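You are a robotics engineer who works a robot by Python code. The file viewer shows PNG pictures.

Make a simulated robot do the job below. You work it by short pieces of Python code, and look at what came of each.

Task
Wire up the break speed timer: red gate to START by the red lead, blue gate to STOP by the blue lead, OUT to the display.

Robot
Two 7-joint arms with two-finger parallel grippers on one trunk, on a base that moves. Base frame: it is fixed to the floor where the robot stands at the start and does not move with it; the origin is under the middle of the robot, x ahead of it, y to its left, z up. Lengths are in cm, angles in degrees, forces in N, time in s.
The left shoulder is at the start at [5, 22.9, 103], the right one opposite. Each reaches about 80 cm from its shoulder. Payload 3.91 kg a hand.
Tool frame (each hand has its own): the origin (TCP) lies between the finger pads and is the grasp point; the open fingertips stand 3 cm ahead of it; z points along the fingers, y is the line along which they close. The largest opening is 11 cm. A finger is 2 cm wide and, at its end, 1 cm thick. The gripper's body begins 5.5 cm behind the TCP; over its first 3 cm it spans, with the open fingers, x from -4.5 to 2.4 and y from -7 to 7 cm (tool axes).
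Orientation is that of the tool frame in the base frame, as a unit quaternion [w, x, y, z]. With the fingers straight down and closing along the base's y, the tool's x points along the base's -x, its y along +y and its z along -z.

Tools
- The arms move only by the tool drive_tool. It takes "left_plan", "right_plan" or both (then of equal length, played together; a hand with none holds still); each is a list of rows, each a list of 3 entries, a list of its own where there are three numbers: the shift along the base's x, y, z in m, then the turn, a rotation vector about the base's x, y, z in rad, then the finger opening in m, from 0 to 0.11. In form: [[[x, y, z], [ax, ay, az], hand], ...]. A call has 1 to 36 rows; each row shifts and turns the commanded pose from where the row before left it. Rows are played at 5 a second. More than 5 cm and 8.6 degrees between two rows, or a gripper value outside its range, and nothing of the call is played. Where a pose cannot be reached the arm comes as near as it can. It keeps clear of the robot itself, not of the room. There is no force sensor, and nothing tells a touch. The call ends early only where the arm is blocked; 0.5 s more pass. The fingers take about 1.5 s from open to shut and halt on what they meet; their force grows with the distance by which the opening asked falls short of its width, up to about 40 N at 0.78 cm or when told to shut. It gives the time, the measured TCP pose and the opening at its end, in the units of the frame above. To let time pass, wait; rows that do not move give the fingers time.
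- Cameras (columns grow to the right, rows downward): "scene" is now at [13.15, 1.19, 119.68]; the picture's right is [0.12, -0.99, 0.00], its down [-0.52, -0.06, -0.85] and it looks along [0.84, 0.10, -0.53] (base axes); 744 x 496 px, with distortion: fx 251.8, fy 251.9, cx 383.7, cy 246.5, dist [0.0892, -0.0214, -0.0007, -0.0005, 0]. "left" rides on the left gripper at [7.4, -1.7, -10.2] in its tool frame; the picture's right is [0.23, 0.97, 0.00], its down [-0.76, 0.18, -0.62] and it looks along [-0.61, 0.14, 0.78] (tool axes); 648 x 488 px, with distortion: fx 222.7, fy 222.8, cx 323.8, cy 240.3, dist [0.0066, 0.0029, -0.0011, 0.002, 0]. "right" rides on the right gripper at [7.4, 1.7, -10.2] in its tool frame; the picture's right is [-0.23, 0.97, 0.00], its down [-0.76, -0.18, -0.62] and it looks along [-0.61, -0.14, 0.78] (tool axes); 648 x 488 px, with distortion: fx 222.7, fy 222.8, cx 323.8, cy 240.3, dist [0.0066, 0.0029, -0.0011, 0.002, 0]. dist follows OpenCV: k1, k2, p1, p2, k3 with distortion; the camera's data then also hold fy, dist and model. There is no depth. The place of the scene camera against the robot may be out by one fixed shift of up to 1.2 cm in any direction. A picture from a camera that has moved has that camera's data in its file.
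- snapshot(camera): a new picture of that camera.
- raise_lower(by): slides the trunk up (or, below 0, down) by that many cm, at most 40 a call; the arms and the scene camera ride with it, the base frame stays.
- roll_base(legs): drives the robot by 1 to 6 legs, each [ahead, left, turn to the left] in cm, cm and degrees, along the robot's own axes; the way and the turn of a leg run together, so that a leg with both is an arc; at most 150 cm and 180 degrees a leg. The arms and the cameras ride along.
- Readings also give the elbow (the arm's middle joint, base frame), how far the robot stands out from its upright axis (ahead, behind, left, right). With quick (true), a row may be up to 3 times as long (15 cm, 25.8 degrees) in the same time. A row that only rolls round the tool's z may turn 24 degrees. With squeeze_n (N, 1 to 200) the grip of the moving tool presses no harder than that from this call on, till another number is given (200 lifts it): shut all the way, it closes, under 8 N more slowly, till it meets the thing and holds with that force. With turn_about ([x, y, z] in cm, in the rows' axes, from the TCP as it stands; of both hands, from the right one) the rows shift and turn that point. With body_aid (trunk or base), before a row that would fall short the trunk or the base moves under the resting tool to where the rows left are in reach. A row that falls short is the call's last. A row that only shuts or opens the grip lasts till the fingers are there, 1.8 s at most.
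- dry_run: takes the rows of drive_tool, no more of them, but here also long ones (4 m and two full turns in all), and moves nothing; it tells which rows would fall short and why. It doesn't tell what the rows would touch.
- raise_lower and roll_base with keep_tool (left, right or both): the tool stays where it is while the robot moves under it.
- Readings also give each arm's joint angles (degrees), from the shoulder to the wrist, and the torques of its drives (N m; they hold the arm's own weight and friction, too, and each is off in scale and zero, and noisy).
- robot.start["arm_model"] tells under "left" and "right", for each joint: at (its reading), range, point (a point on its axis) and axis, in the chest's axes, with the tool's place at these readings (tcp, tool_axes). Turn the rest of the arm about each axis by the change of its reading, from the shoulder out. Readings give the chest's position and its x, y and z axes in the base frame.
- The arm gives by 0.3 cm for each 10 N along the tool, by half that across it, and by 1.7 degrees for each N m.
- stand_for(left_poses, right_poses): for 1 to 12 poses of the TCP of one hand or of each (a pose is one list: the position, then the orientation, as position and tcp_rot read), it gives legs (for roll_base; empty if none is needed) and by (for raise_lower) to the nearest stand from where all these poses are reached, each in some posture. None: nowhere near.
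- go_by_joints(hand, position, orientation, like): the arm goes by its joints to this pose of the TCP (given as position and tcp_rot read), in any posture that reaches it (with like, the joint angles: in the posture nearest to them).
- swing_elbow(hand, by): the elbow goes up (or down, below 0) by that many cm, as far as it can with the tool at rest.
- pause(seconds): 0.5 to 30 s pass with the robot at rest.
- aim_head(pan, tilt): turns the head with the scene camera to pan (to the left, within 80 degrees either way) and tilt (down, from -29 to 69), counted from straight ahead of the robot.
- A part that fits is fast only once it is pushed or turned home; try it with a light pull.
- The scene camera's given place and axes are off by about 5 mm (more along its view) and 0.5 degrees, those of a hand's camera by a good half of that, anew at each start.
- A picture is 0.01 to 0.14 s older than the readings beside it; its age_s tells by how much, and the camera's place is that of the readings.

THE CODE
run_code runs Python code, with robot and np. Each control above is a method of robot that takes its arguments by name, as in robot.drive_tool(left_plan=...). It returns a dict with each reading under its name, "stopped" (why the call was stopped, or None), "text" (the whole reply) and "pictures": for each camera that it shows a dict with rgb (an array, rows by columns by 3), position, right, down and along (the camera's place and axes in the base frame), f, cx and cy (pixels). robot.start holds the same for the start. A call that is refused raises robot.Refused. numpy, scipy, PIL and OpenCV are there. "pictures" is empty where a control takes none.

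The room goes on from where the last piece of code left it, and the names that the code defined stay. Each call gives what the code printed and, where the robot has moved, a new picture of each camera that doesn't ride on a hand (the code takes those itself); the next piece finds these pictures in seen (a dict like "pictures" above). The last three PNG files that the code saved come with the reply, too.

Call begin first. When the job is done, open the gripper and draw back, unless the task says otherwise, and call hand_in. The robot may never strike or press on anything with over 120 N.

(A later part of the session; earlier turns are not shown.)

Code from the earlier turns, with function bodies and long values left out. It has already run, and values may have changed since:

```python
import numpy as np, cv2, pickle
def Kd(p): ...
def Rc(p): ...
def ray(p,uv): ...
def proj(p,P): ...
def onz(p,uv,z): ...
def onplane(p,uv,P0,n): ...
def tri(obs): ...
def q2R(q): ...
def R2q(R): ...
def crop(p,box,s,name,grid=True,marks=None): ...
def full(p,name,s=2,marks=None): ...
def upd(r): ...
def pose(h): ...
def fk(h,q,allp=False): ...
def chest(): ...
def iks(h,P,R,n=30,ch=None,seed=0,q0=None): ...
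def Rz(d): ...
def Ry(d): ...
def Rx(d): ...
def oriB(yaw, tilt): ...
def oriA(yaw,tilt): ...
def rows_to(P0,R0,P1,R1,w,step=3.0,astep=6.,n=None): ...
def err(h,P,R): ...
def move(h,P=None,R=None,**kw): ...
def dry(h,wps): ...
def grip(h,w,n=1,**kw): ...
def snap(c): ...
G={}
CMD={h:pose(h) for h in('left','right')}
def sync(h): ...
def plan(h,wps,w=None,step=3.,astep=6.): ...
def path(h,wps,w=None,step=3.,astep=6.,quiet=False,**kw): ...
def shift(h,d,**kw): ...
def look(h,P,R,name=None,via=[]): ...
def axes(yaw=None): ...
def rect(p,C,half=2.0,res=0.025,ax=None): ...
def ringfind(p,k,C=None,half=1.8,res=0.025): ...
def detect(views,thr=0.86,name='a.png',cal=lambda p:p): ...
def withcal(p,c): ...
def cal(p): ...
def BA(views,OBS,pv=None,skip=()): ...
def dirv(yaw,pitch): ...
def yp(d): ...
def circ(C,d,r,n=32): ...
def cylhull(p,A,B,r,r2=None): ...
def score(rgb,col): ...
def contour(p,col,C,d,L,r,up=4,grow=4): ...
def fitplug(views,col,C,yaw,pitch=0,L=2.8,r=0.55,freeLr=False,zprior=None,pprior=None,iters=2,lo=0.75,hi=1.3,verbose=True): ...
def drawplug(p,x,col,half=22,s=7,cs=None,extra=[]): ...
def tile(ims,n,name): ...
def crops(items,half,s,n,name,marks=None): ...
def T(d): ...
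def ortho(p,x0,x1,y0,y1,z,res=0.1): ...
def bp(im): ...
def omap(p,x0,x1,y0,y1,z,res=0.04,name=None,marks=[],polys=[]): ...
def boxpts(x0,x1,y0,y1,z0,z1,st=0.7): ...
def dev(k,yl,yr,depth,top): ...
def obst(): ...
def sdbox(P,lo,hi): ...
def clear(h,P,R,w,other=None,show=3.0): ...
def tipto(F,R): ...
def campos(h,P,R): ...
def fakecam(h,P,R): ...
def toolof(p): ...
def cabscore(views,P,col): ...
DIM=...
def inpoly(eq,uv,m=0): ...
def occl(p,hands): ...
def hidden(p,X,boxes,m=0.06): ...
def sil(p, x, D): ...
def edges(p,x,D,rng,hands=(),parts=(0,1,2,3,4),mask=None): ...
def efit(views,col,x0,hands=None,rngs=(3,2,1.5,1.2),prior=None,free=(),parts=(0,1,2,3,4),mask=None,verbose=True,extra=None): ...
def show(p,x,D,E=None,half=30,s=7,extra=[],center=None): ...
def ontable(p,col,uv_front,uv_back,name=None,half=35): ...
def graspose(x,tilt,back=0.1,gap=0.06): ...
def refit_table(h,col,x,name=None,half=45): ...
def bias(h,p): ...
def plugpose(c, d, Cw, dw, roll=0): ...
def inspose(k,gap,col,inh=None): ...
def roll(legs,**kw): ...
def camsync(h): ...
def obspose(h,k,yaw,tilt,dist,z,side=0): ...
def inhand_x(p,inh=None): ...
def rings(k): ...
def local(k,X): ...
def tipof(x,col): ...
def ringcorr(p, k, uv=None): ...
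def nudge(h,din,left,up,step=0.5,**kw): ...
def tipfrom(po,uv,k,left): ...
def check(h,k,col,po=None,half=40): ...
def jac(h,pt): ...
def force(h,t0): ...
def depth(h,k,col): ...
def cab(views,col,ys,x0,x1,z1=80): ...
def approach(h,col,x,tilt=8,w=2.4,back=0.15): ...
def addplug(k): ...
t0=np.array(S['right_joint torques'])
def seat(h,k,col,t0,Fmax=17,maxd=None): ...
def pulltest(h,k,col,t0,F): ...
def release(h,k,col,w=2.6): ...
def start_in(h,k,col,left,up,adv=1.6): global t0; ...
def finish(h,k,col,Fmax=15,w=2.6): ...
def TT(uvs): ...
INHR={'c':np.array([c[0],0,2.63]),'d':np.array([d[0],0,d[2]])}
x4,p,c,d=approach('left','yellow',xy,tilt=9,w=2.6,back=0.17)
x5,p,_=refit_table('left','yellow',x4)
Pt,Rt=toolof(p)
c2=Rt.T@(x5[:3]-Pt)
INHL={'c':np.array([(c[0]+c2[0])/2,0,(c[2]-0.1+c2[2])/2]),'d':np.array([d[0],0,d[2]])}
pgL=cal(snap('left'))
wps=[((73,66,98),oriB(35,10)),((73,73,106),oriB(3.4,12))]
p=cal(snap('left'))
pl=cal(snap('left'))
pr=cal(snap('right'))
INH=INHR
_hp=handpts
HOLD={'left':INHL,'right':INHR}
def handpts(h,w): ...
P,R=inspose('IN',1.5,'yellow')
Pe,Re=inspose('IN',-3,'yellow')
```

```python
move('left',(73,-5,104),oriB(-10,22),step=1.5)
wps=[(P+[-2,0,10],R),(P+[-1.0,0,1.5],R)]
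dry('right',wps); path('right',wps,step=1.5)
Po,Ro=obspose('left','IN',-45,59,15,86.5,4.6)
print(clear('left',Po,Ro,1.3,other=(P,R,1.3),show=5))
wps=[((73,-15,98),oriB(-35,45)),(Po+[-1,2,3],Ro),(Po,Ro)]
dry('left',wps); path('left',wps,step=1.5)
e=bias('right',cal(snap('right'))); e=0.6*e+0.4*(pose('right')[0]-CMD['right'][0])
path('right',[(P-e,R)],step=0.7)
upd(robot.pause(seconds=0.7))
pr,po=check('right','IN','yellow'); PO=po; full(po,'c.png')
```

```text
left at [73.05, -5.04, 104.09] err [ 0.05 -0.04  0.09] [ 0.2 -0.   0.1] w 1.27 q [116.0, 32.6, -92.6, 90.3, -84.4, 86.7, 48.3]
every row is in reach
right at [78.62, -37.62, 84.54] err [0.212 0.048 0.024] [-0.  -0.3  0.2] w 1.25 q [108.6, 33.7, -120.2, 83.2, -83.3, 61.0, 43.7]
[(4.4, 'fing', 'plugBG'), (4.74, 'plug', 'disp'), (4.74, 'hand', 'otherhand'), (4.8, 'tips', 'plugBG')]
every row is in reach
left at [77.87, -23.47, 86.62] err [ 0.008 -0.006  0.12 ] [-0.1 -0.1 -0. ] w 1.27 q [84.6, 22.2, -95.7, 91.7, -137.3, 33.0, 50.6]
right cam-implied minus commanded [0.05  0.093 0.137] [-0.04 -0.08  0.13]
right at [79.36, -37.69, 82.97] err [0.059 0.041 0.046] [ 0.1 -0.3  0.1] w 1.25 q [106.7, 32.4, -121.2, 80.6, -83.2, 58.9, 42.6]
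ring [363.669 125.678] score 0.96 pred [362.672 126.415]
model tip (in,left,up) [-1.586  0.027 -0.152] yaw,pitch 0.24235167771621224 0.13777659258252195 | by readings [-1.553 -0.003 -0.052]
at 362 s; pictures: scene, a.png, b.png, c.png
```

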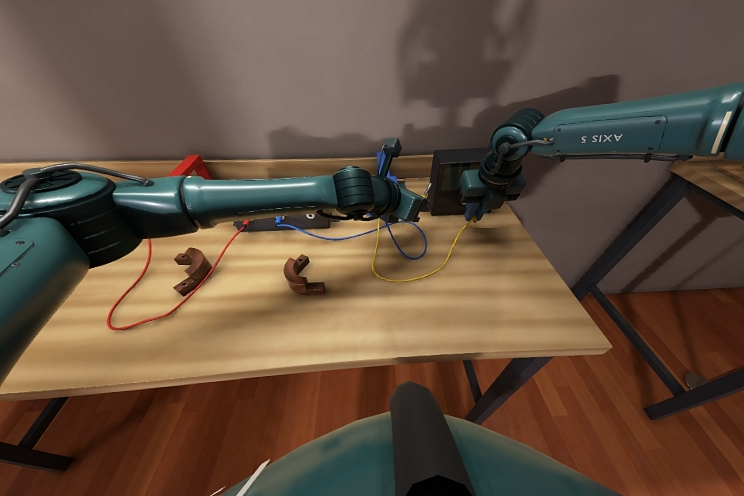

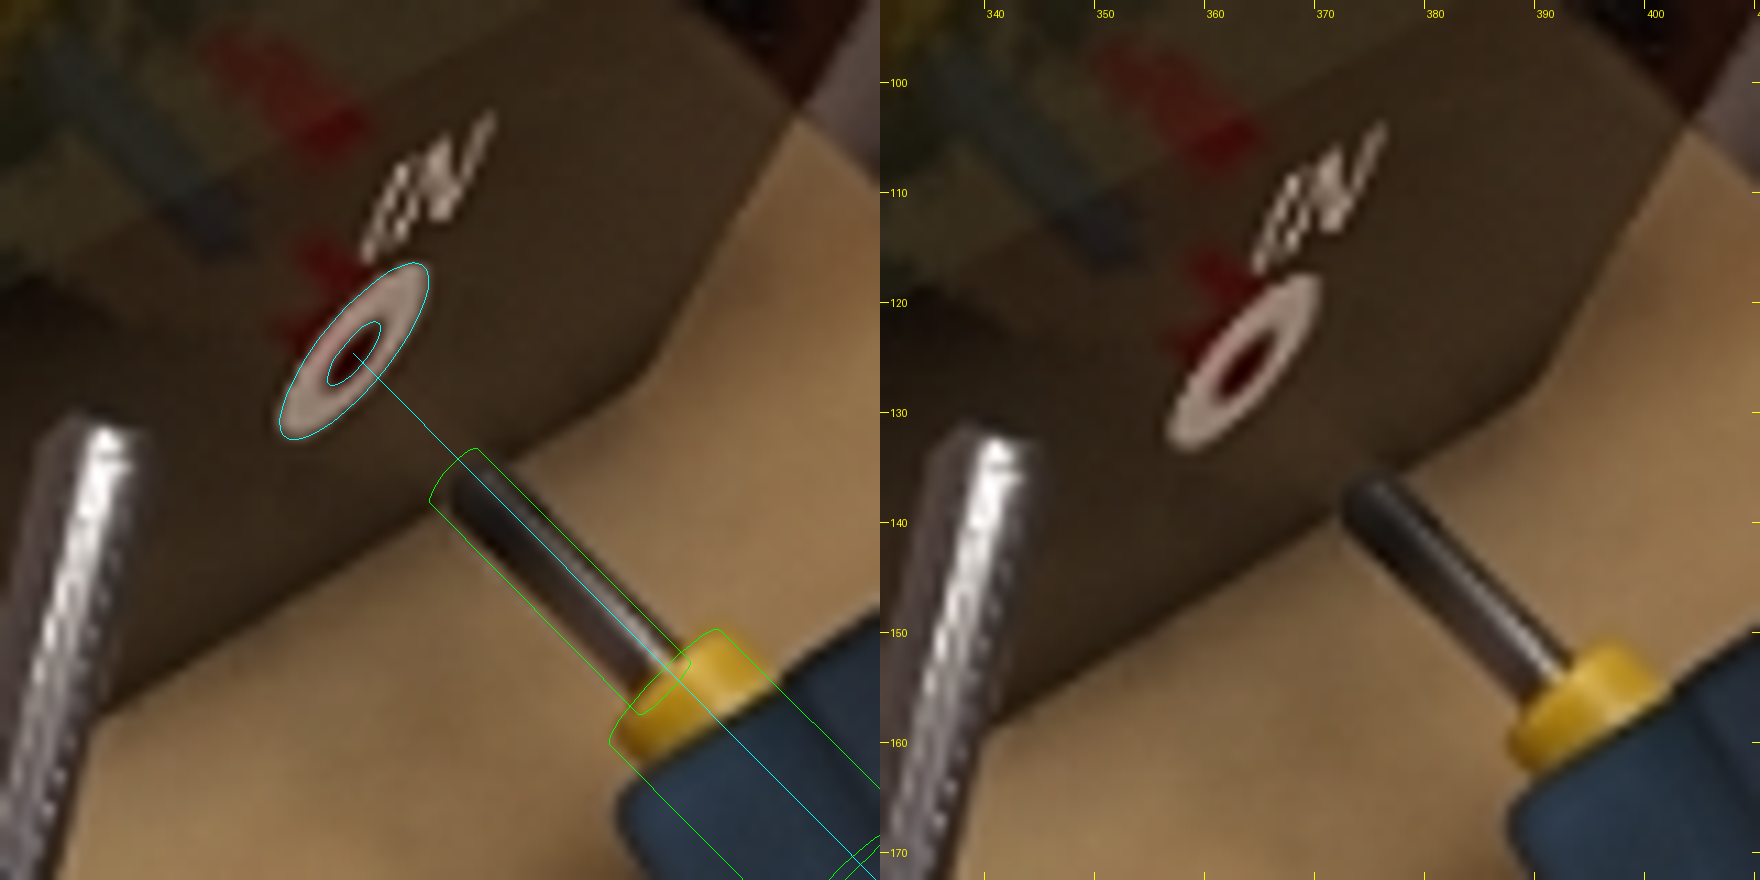

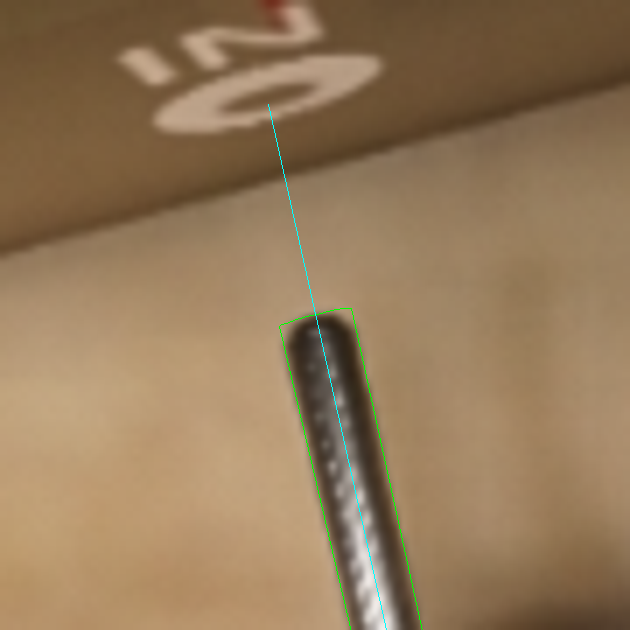

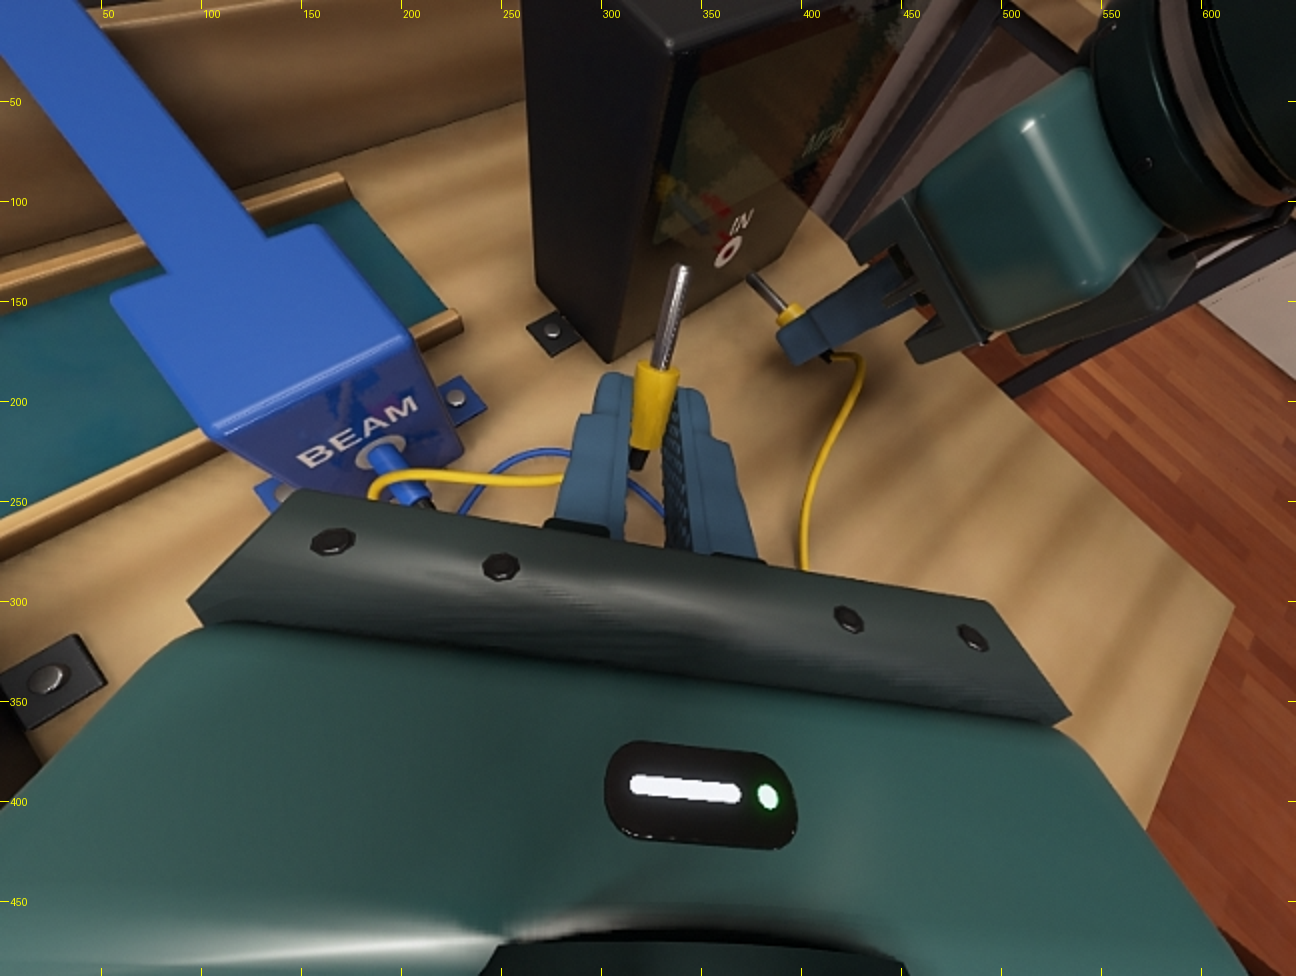

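```python
start_in('right','IN','yellow',-0.02,0.13,adv=1.2)
```

```text
right at [80.46, -37.76, 83.04] err [-0.041 -0.08  -0.014] [-0.  -0.   0.1] w 1.25 q [105.6, 30.9, -120.3, 76.7, -81.9, 59.6, 40.2]
(array([-0.35, -0.09,  0.02]), array([-0.41, -0.08,  0.04]))
model tip (in,left,up) [-0.301 -0.052  0.015] yaw,pitch 0.13592053668243187 0.07047693142614929 | by readings [-0.454 -0.148  0.028]
(array([ 0.06, -0.02,  0.01]), array([ 0.04, -0.08,  0.04])) [ 0.5 -0.1 -1.2]
(array([ 0.52, -0.08, -0.02]), array([ 0.49, -0.08,  0.04])) [ 1.5 -0.  -1.5]
model tip (in,left,up) [ 0.528 -0.057 -0.042] yaw,pitch 0.09623539047867702 0.17807877062270613 | by readings [ 0.503 -0.135  0.028]
at 365 s; pictures: scene, c.png, a.png, b.png
```

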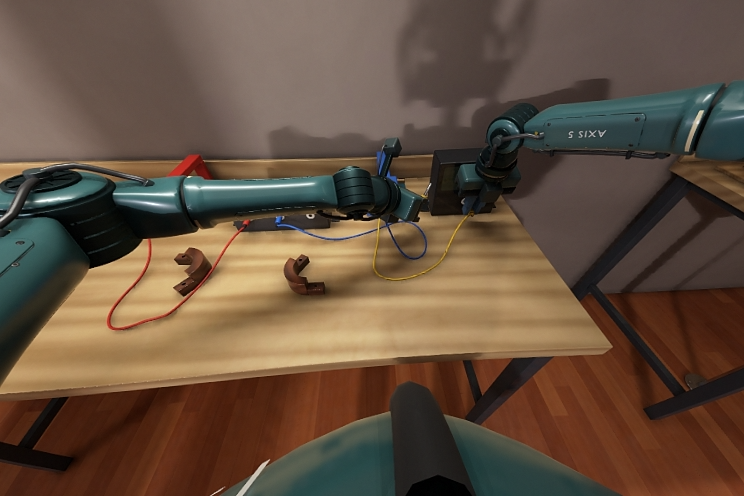

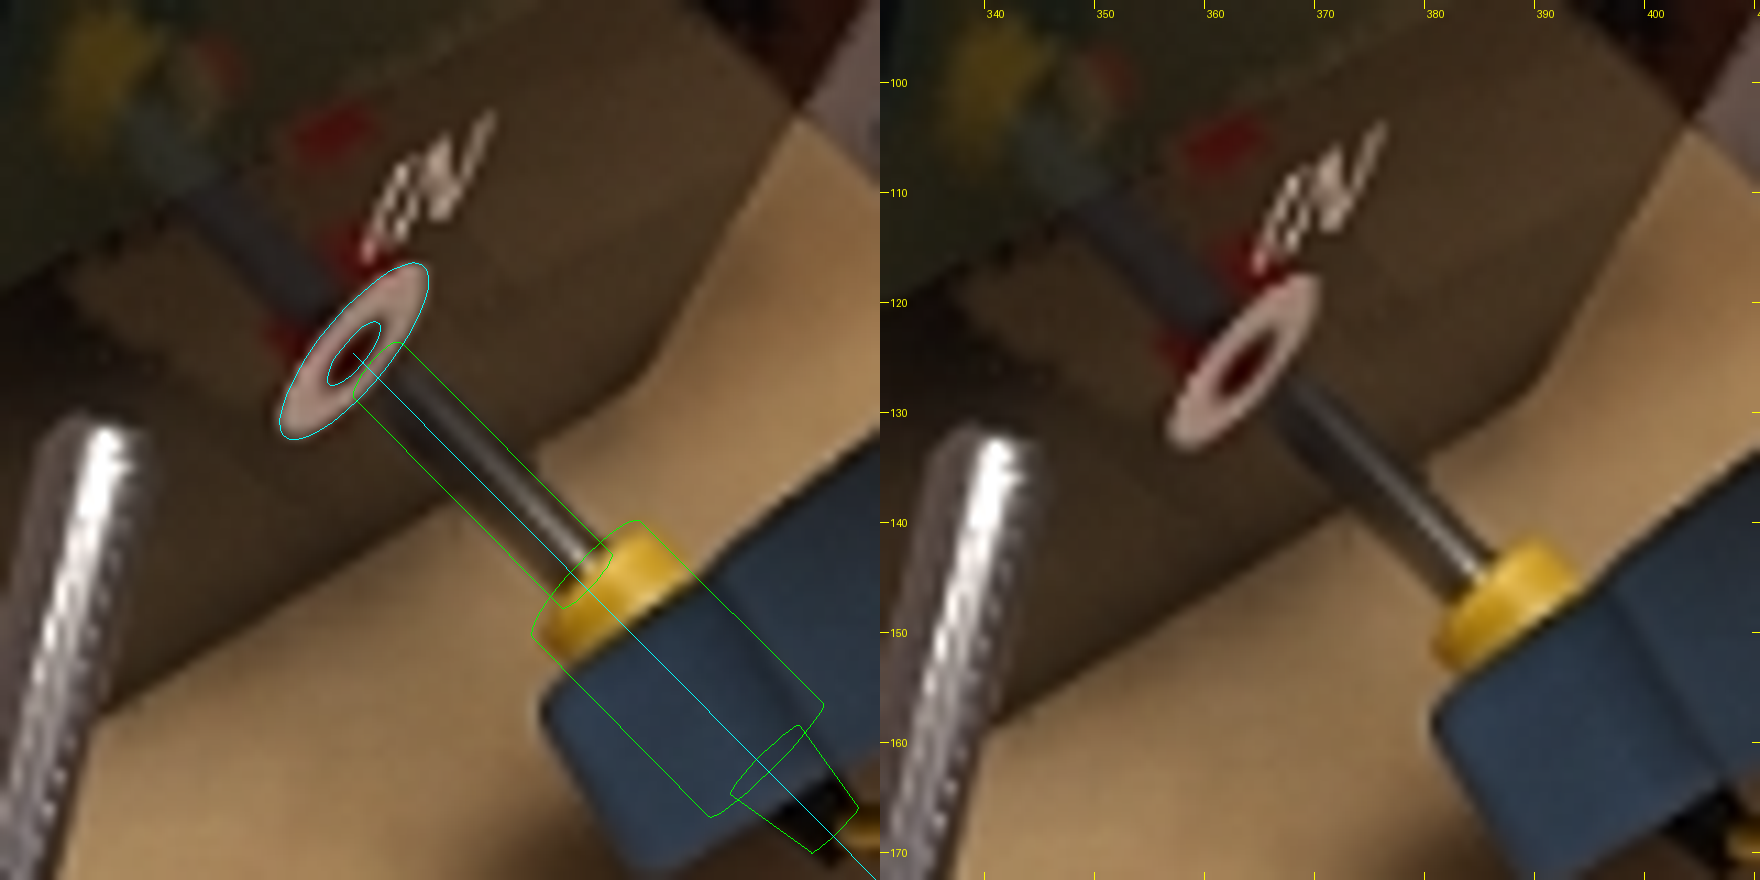

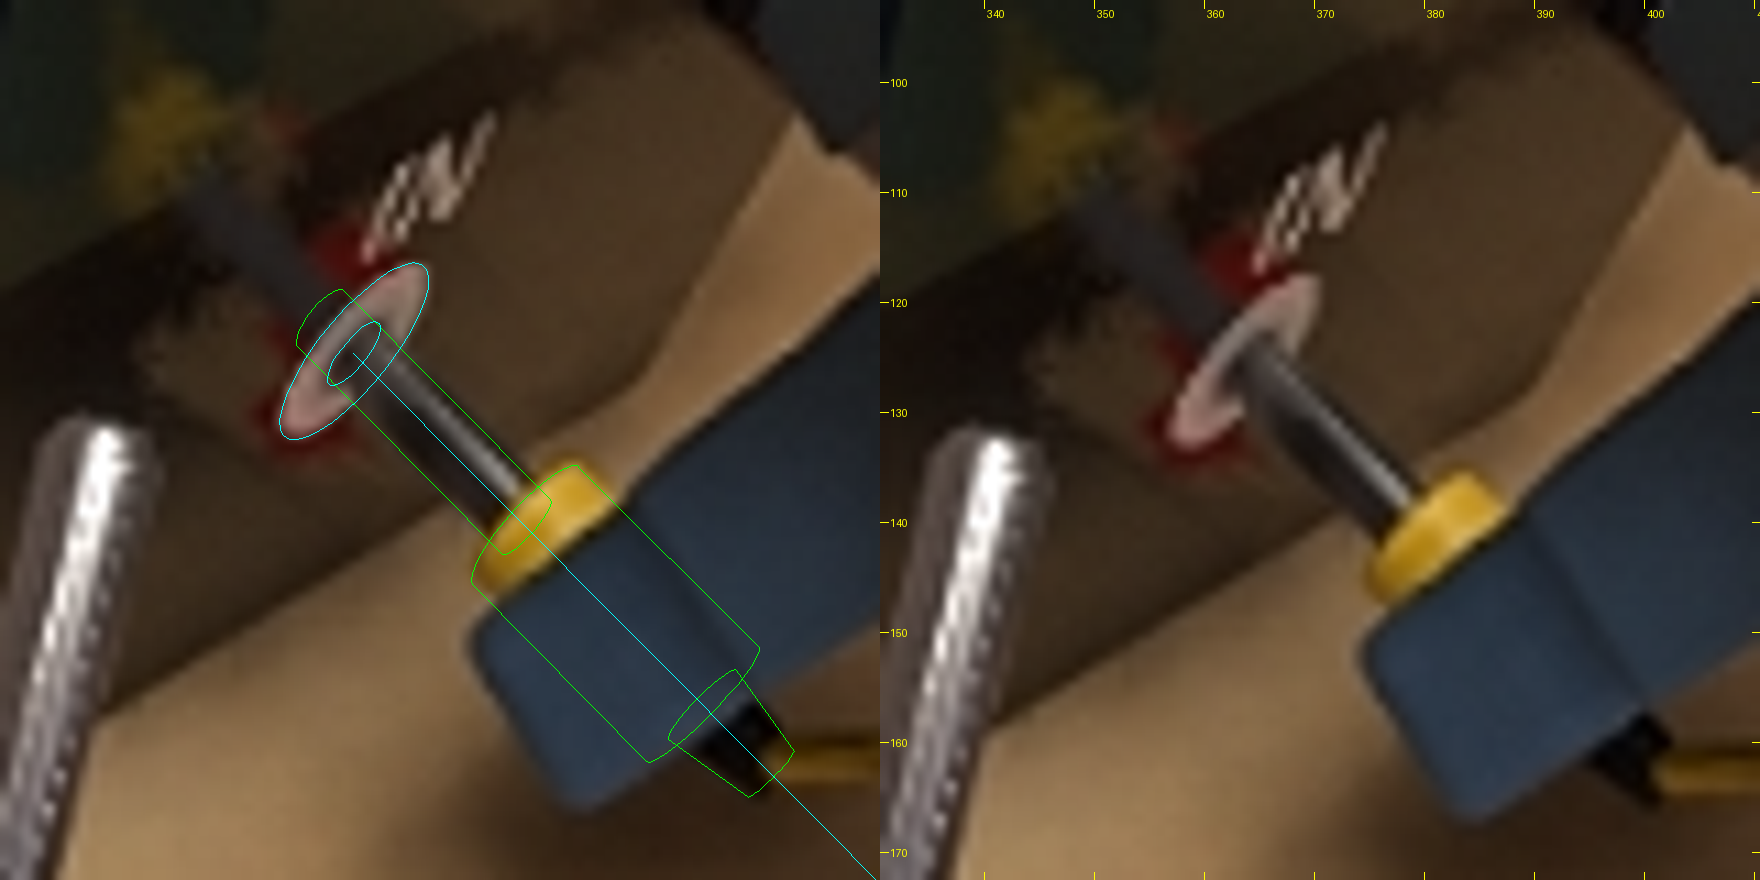

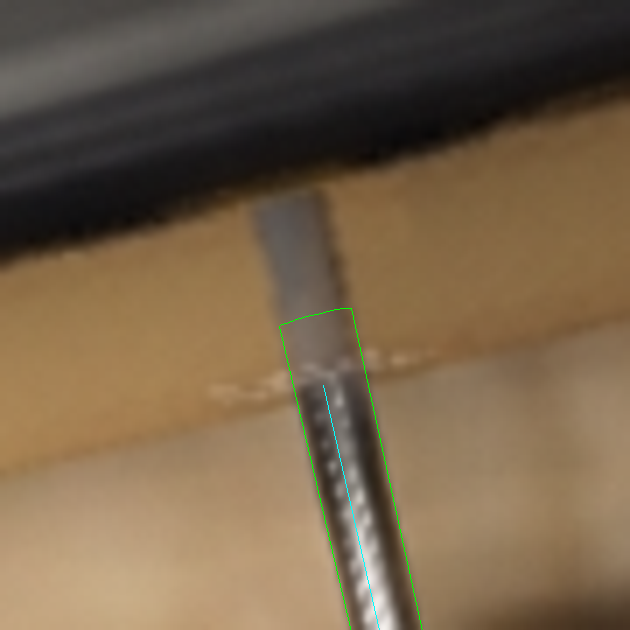

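```python
F,d=seat('right','IN','yellow',t0,Fmax=19,maxd=4.1)
pr,po=check('right','IN','yellow',PO); full(po,'c.png')
```

```text
push (array([ 0.76, -0.02, -0.01]), array([ 0.76, -0.08,  0.04])) [ 1.5 -0.3 -1.5]
push (array([ 1.04,  0.02, -0.02]), array([ 1.03, -0.08,  0.04])) [ 2.  -0.5 -0.8]
push (array([ 1.24, -0.09, -0.03]), array([ 1.3 , -0.08,  0.04])) [ 3.7 -0.2  1.5]
push (array([ 1.44, -0.03, -0.03]), array([ 1.57, -0.08,  0.04])) [ 3.3  0.1 -0.1]
push (array([ 1.79, -0.01, -0.03]), array([ 1.84, -0.08,  0.04])) [ 4.8 -0.4 -0.1]
push (array([ 1.89, -0.13, -0.03]), array([ 2.11, -0.08,  0.04])) [ 6.2 -0.9  1.6]
push (array([ 1.93, -0.04, -0.04]), array([ 2.38, -0.08,  0.04])) [ 9.7 -1.  -0.4]
push (array([ 2.28, -0.04,  0.04]), array([ 2.65, -0.08,  0.04])) [ 9.3  0.  -0.8]
push (array([ 2.55, -0.04, -0.07]), array([ 2.92, -0.08,  0.04])) [ 9.3 -0.4 -0.6]
push (array([ 2.82, -0.09,  0.01]), array([ 3.19, -0.08,  0.04])) [ 8.8 -0.5 -0.7]
push (array([ 2.99, -0.02,  0.01]), array([ 3.46, -0.08,  0.04])) [10.4 -0.6 -0.9]
push (array([ 2.98, -0.03,  0.04]), array([ 3.73, -0.08,  0.04])) [17.2  0.8 -0.5]
RESYNC time: 373.3
left_position: [77.65, -23.38, 86.68]
left_tcp_rot: [0.189, 0.802, -0.333, 0.457]
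left_width: 1.27
left_joint angles: [84.6, 22.2, -95.8, 91.7, -137.3, 33.0, 50.6]
left_joint torques: [15.19, -0.76, 7.75, 0.66, -0.45, -0.64, 0.08]
left_elbow: [53.96, 15.32, 100.5]
right_position: [83.91,
push (array([ 3.04, -0.04, -0.05]), array([ 2.95, -0.07,  0.07])) [22.5  1.  -0.9]
model tip (in,left,up) [ 3.082 -0.031 -0.113] yaw,pitch -0.03176552197306126 -1.25177246715339 | by readings [ 2.952 -0.07   0.07 ]
at 373 s; pictures: scene, a.png, b.png, c.png
```

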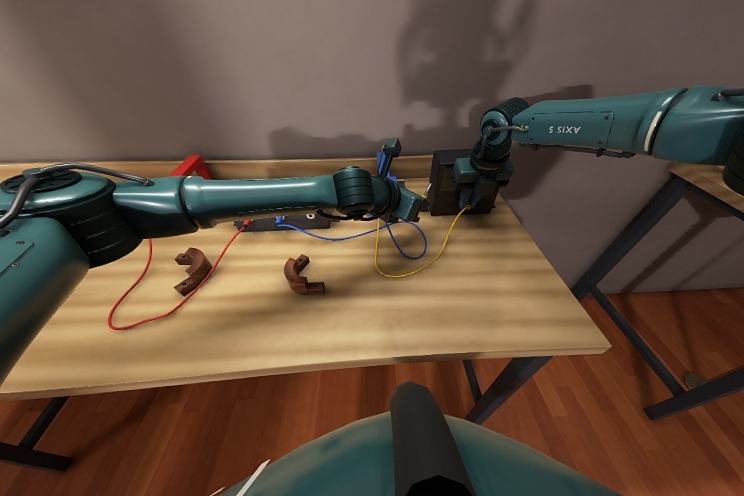

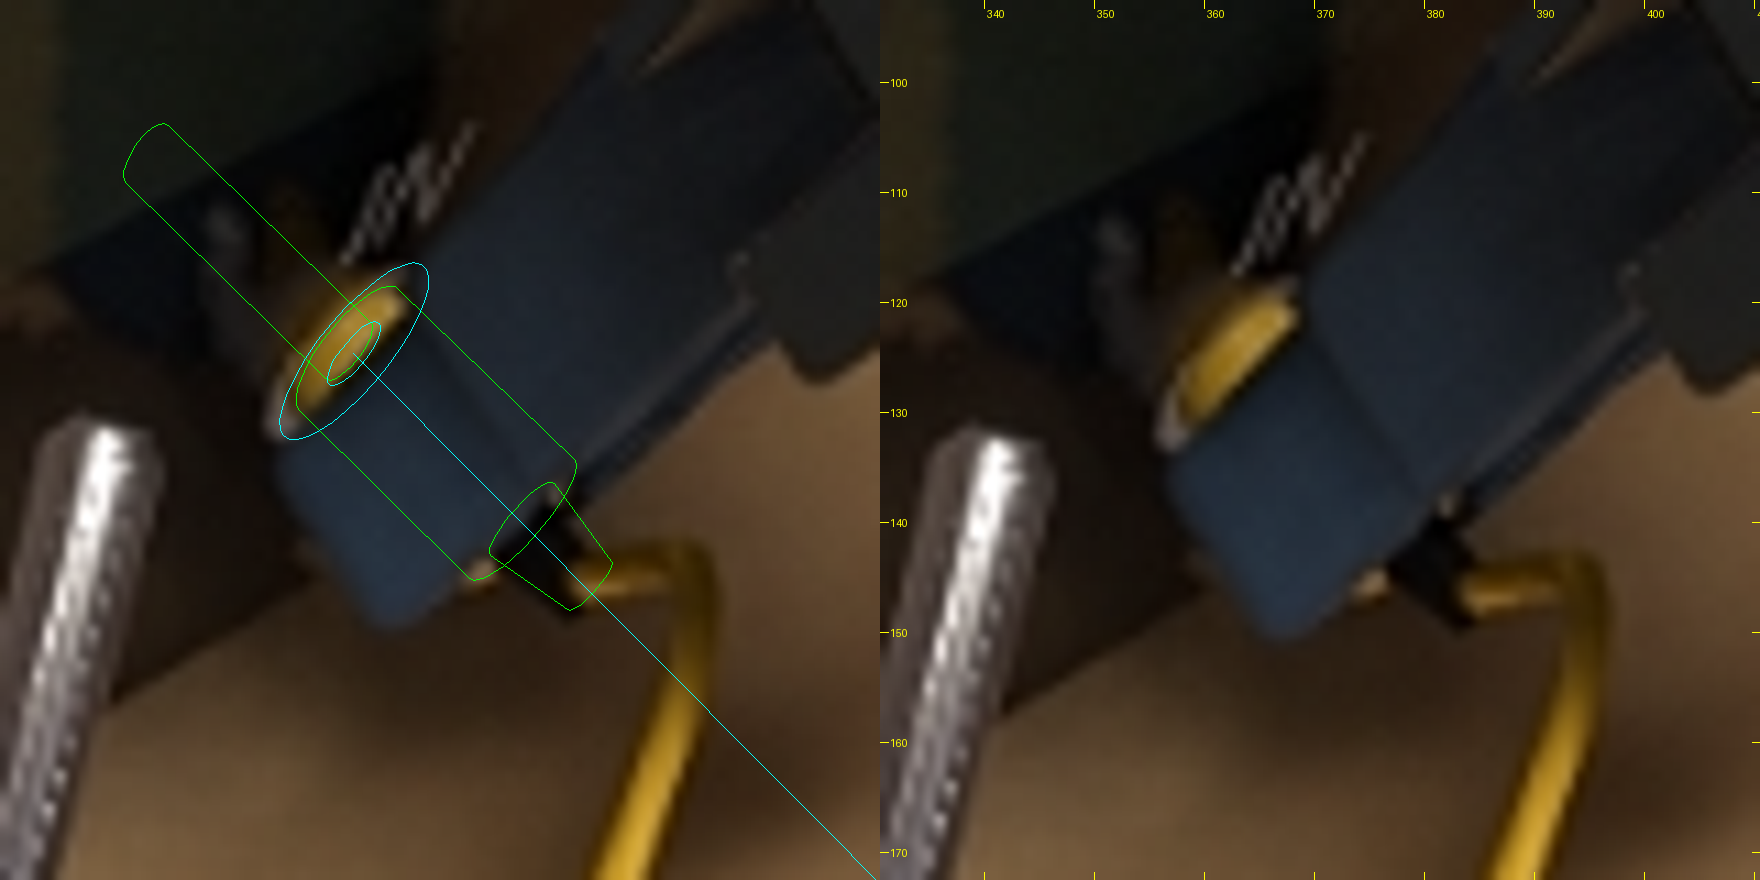

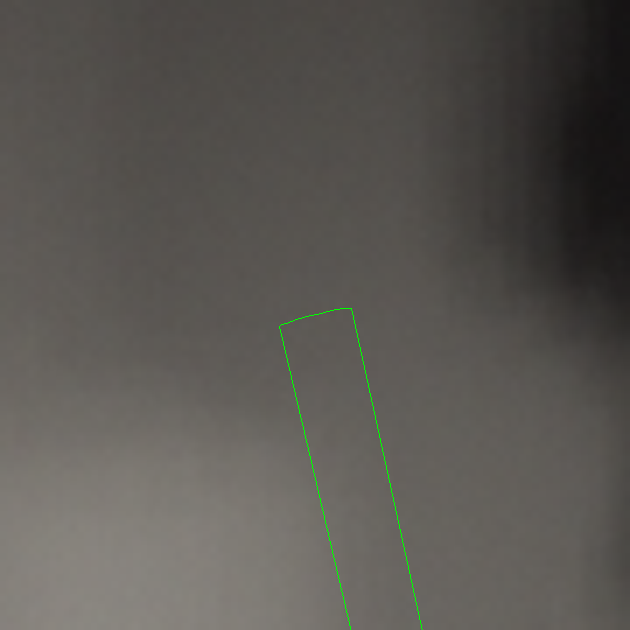

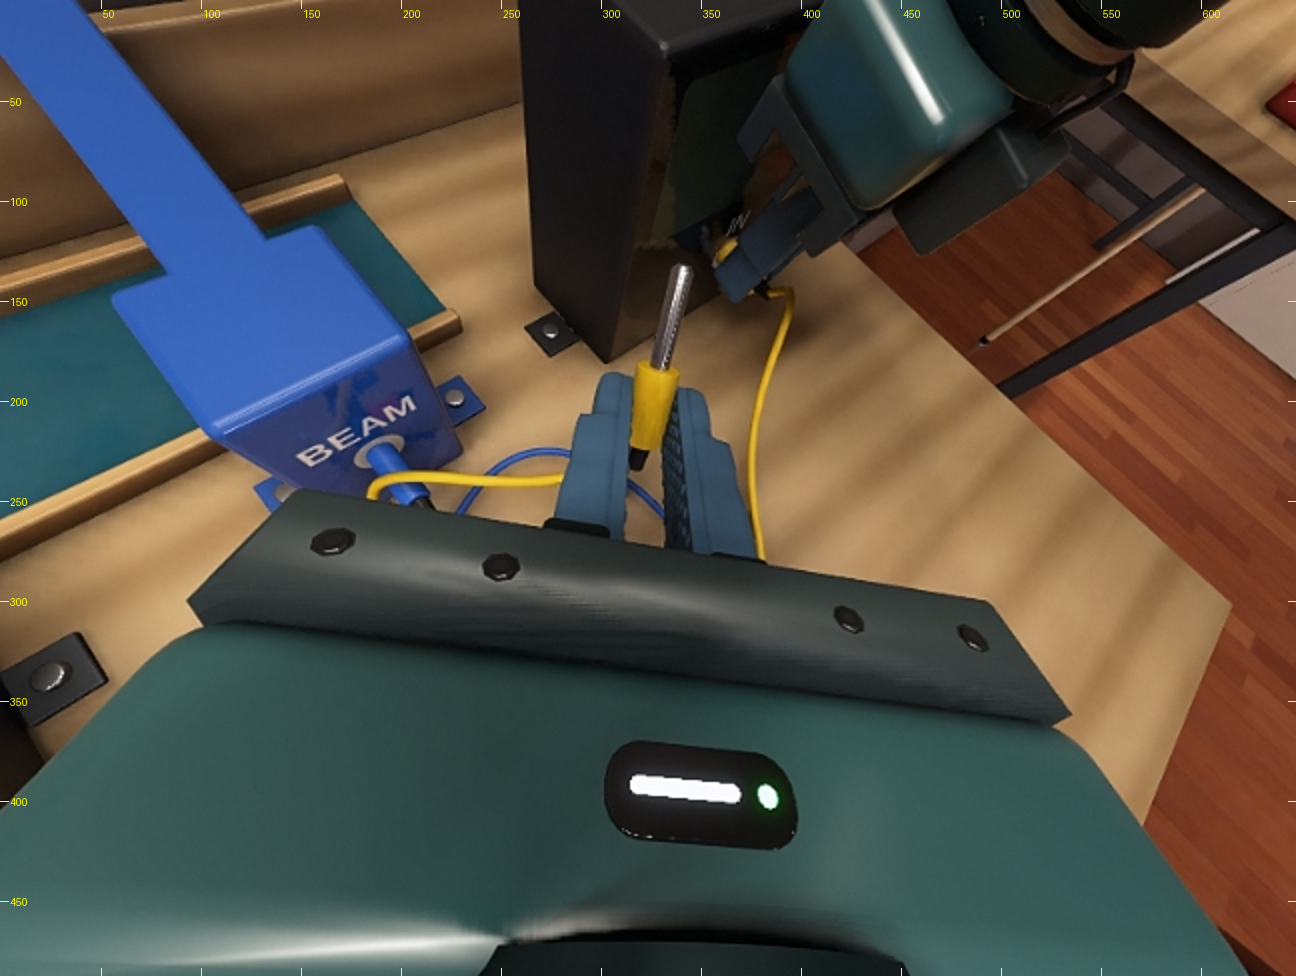

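```python
nudge_=nudge
CMD['right']=(CMD['right'][0]+axes()[0]*0.9,CMD['right'][1])
pulltest('right','IN','yellow',t0,F)
grip('right',2.8); camsync('right'); HOLD['right']=None
release('right','IN','yellow',2.8)
```

```text
pull (array([3.03, 0.02, 0.01]), array([ 3.55, -0.07,  0.07])) [16.4  0.4 -1. ]
pull (array([ 2.98, -0.01, -0.  ]), array([ 3.25, -0.07,  0.07])) [ 8.9 -0.4  0.7]
pull (array([ 2.97, -0.06,  0.01]), array([ 2.95, -0.07,  0.07])) [ 1.3 -0.3  1.3]
pull (array([ 3.05, -0.04, -0.07]), array([ 2.82, -0.07,  0.07])) [-1.1 -0.3  1.8]
pull (array([ 3.04, -0.12, -0.04]), array([ 2.69, -0.07,  0.07])) [-5.2 -0.2  2.6]
re-press (array([ 3.02, -0.02, -0.06]), array([ 3.24, -0.07,  0.07])) [ 7.  -0.7  1.6]
unload (array([ 3.07, -0.08, -0.11]), array([ 2.91, -0.07,  0.07])) [ 1.8 -0.1  1.7]
right width 2.73
right width 2.73
right at [80.64, -37.59, 92.6] err [0.117 0.062 0.005] [ 0.  -0.1  0.1] w 2.73 q [113.7, 30.8, -116.2, 74.6, -76.3, 70.0, 36.4]
at 381 s; pictures: scene, a.png, b.png
```

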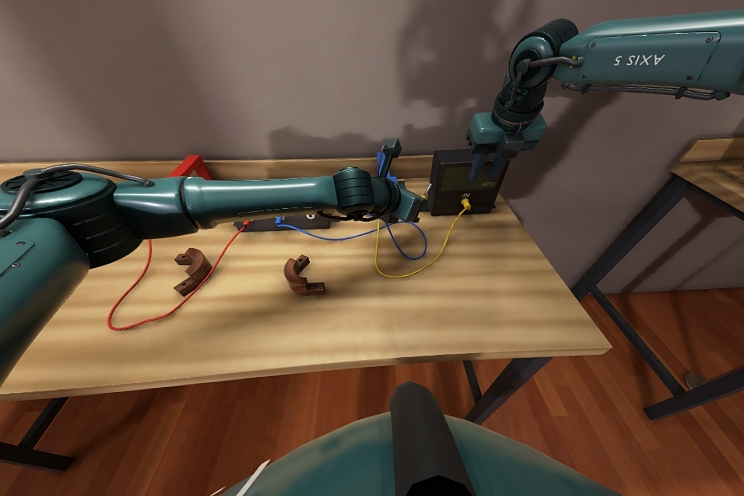

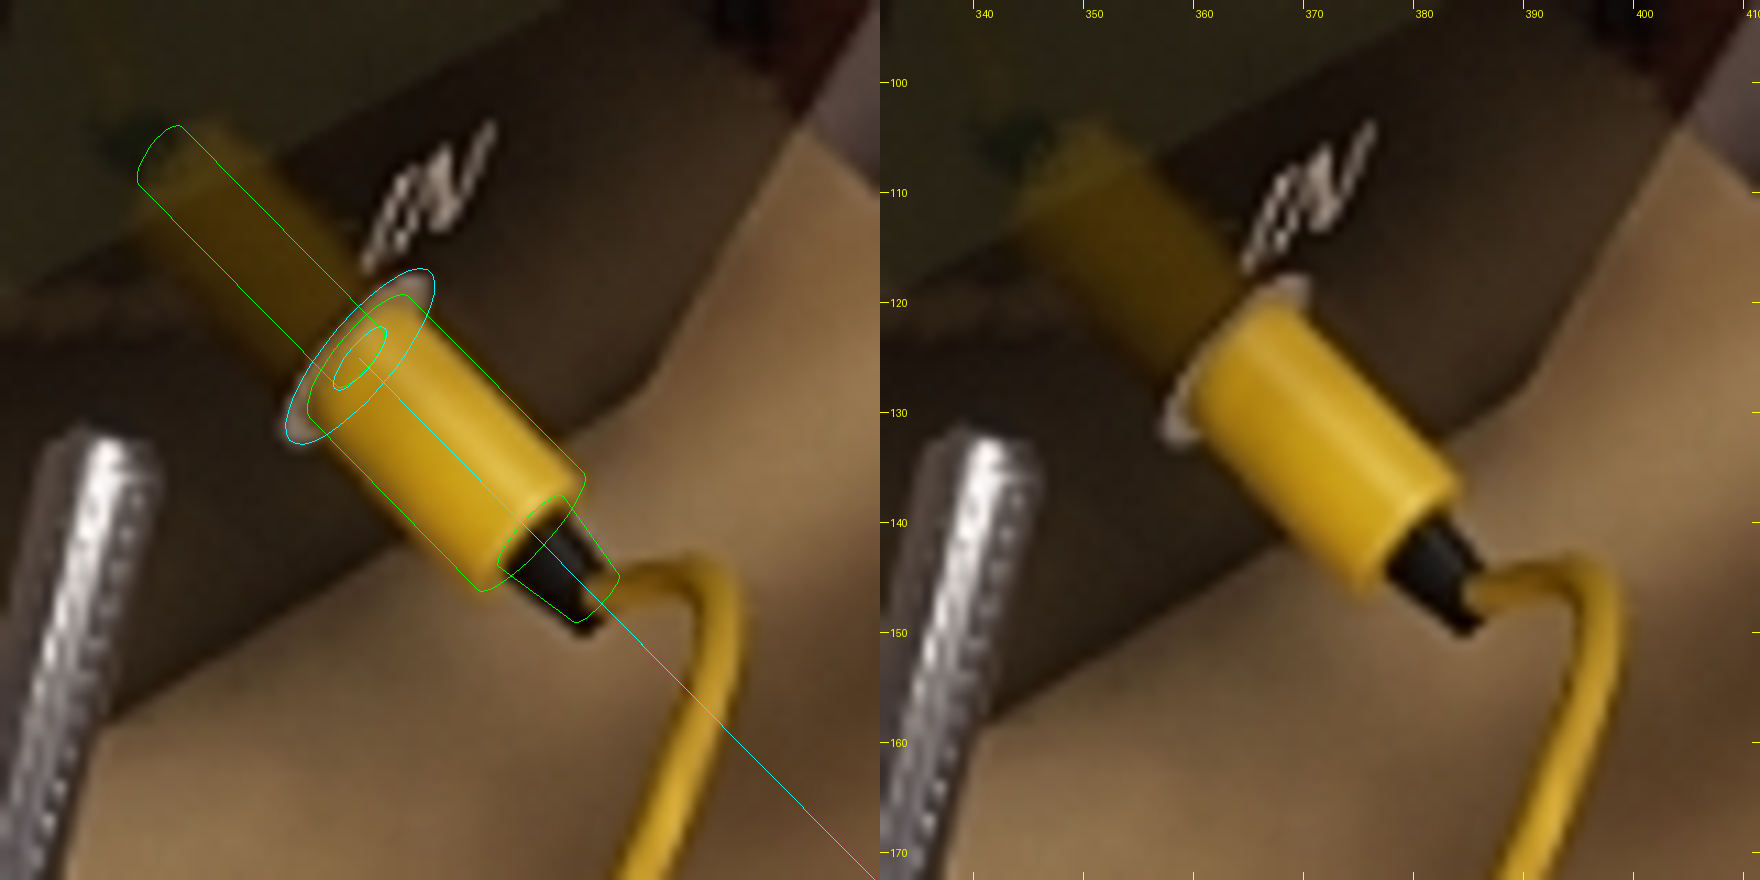

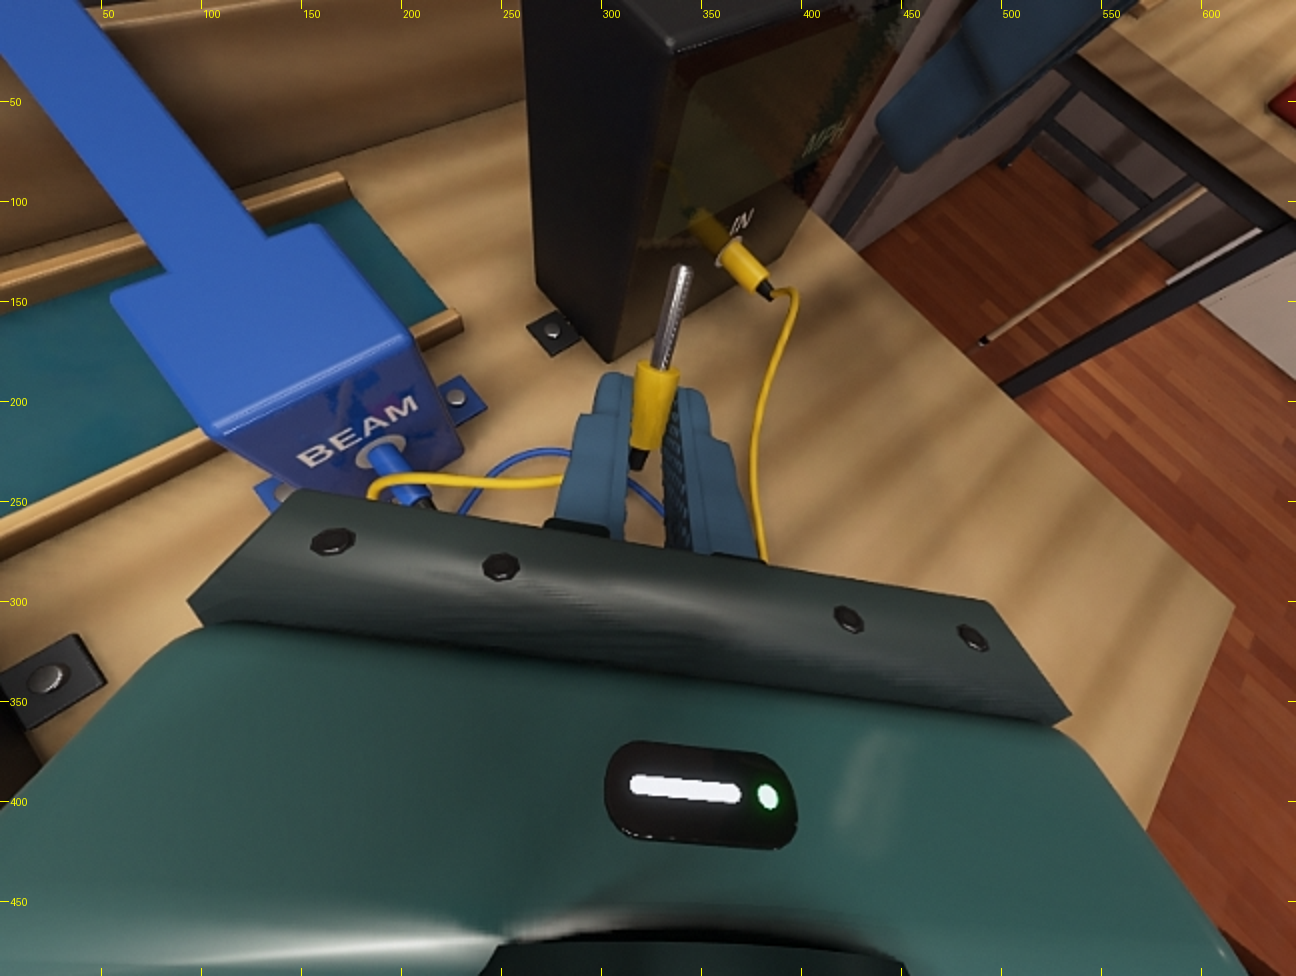

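```python
import inspect
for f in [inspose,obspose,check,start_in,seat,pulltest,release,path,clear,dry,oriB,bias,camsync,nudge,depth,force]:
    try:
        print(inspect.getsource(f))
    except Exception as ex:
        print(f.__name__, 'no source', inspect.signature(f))
print(pose('left'),pose('right'))
print(INHL, INH, HOLD)
full(snap('scene'),'s.png')
full(snap('left'),'l.png')
full(snap('right'),'r.png')
```

```text
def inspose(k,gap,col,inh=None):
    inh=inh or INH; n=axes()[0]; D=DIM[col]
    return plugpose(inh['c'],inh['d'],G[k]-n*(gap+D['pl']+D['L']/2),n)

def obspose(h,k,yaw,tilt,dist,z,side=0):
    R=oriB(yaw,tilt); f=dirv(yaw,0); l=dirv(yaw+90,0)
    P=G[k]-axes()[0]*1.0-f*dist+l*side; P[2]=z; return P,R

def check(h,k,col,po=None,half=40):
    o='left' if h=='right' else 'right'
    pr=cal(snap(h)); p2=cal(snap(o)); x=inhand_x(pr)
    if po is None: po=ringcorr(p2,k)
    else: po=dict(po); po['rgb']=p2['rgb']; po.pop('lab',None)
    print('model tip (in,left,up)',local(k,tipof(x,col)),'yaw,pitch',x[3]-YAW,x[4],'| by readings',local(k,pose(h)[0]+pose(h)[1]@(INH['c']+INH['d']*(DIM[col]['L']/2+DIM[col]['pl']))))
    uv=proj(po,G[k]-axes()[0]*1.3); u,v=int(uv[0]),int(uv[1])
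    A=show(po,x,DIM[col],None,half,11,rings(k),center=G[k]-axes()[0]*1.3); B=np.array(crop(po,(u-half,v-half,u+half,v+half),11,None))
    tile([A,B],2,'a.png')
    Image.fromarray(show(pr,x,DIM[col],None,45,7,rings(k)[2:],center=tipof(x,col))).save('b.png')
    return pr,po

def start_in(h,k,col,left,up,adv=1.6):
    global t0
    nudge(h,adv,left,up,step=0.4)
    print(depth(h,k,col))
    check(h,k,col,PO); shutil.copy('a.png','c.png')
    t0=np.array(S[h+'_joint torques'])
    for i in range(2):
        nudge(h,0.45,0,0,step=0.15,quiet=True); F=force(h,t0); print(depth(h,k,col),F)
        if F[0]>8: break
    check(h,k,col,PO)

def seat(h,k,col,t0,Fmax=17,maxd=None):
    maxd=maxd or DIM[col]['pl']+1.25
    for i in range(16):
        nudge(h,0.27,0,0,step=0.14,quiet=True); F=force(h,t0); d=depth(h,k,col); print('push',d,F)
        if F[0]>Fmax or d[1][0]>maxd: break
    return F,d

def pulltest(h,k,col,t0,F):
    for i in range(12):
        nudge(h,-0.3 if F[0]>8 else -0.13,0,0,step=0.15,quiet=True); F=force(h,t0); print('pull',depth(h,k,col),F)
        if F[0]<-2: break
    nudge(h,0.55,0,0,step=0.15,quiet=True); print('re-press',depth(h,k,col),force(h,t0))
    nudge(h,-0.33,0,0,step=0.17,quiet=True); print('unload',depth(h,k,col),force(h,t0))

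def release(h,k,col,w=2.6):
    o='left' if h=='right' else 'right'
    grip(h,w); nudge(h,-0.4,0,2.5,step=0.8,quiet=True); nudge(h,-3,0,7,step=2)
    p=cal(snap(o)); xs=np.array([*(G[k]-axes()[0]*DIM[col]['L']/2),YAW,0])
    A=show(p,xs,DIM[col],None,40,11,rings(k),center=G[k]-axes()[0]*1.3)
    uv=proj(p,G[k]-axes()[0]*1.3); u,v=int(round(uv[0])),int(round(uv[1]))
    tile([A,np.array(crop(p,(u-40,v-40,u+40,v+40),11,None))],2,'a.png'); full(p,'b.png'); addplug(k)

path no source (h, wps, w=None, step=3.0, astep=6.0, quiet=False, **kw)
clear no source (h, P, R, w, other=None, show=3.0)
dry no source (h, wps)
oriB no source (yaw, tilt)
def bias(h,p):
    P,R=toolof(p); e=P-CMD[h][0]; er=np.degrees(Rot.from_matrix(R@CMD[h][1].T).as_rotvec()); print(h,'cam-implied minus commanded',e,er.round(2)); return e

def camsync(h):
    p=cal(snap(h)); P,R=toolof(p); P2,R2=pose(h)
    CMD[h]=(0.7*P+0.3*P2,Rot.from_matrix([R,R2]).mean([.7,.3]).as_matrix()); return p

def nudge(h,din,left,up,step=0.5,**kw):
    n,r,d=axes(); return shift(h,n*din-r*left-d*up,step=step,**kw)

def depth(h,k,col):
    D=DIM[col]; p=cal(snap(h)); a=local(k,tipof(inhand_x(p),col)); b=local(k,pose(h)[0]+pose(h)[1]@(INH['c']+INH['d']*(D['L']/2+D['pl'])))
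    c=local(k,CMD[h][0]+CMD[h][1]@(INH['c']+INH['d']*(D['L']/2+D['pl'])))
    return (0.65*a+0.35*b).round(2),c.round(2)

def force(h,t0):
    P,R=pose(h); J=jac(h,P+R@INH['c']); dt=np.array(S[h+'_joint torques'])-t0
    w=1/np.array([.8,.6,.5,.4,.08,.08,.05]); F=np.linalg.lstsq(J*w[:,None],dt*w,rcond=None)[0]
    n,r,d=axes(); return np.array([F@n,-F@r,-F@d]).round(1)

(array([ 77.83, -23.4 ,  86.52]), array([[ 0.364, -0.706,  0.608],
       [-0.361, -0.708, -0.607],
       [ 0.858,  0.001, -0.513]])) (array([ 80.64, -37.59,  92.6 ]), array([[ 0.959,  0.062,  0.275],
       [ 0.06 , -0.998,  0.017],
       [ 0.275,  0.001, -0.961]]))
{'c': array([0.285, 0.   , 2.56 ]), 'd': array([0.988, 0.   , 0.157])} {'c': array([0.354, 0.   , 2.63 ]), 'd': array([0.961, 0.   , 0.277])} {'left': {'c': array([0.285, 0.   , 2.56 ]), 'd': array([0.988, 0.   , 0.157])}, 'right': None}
at 381 s; pictures: s.png, l.png, r.png
```

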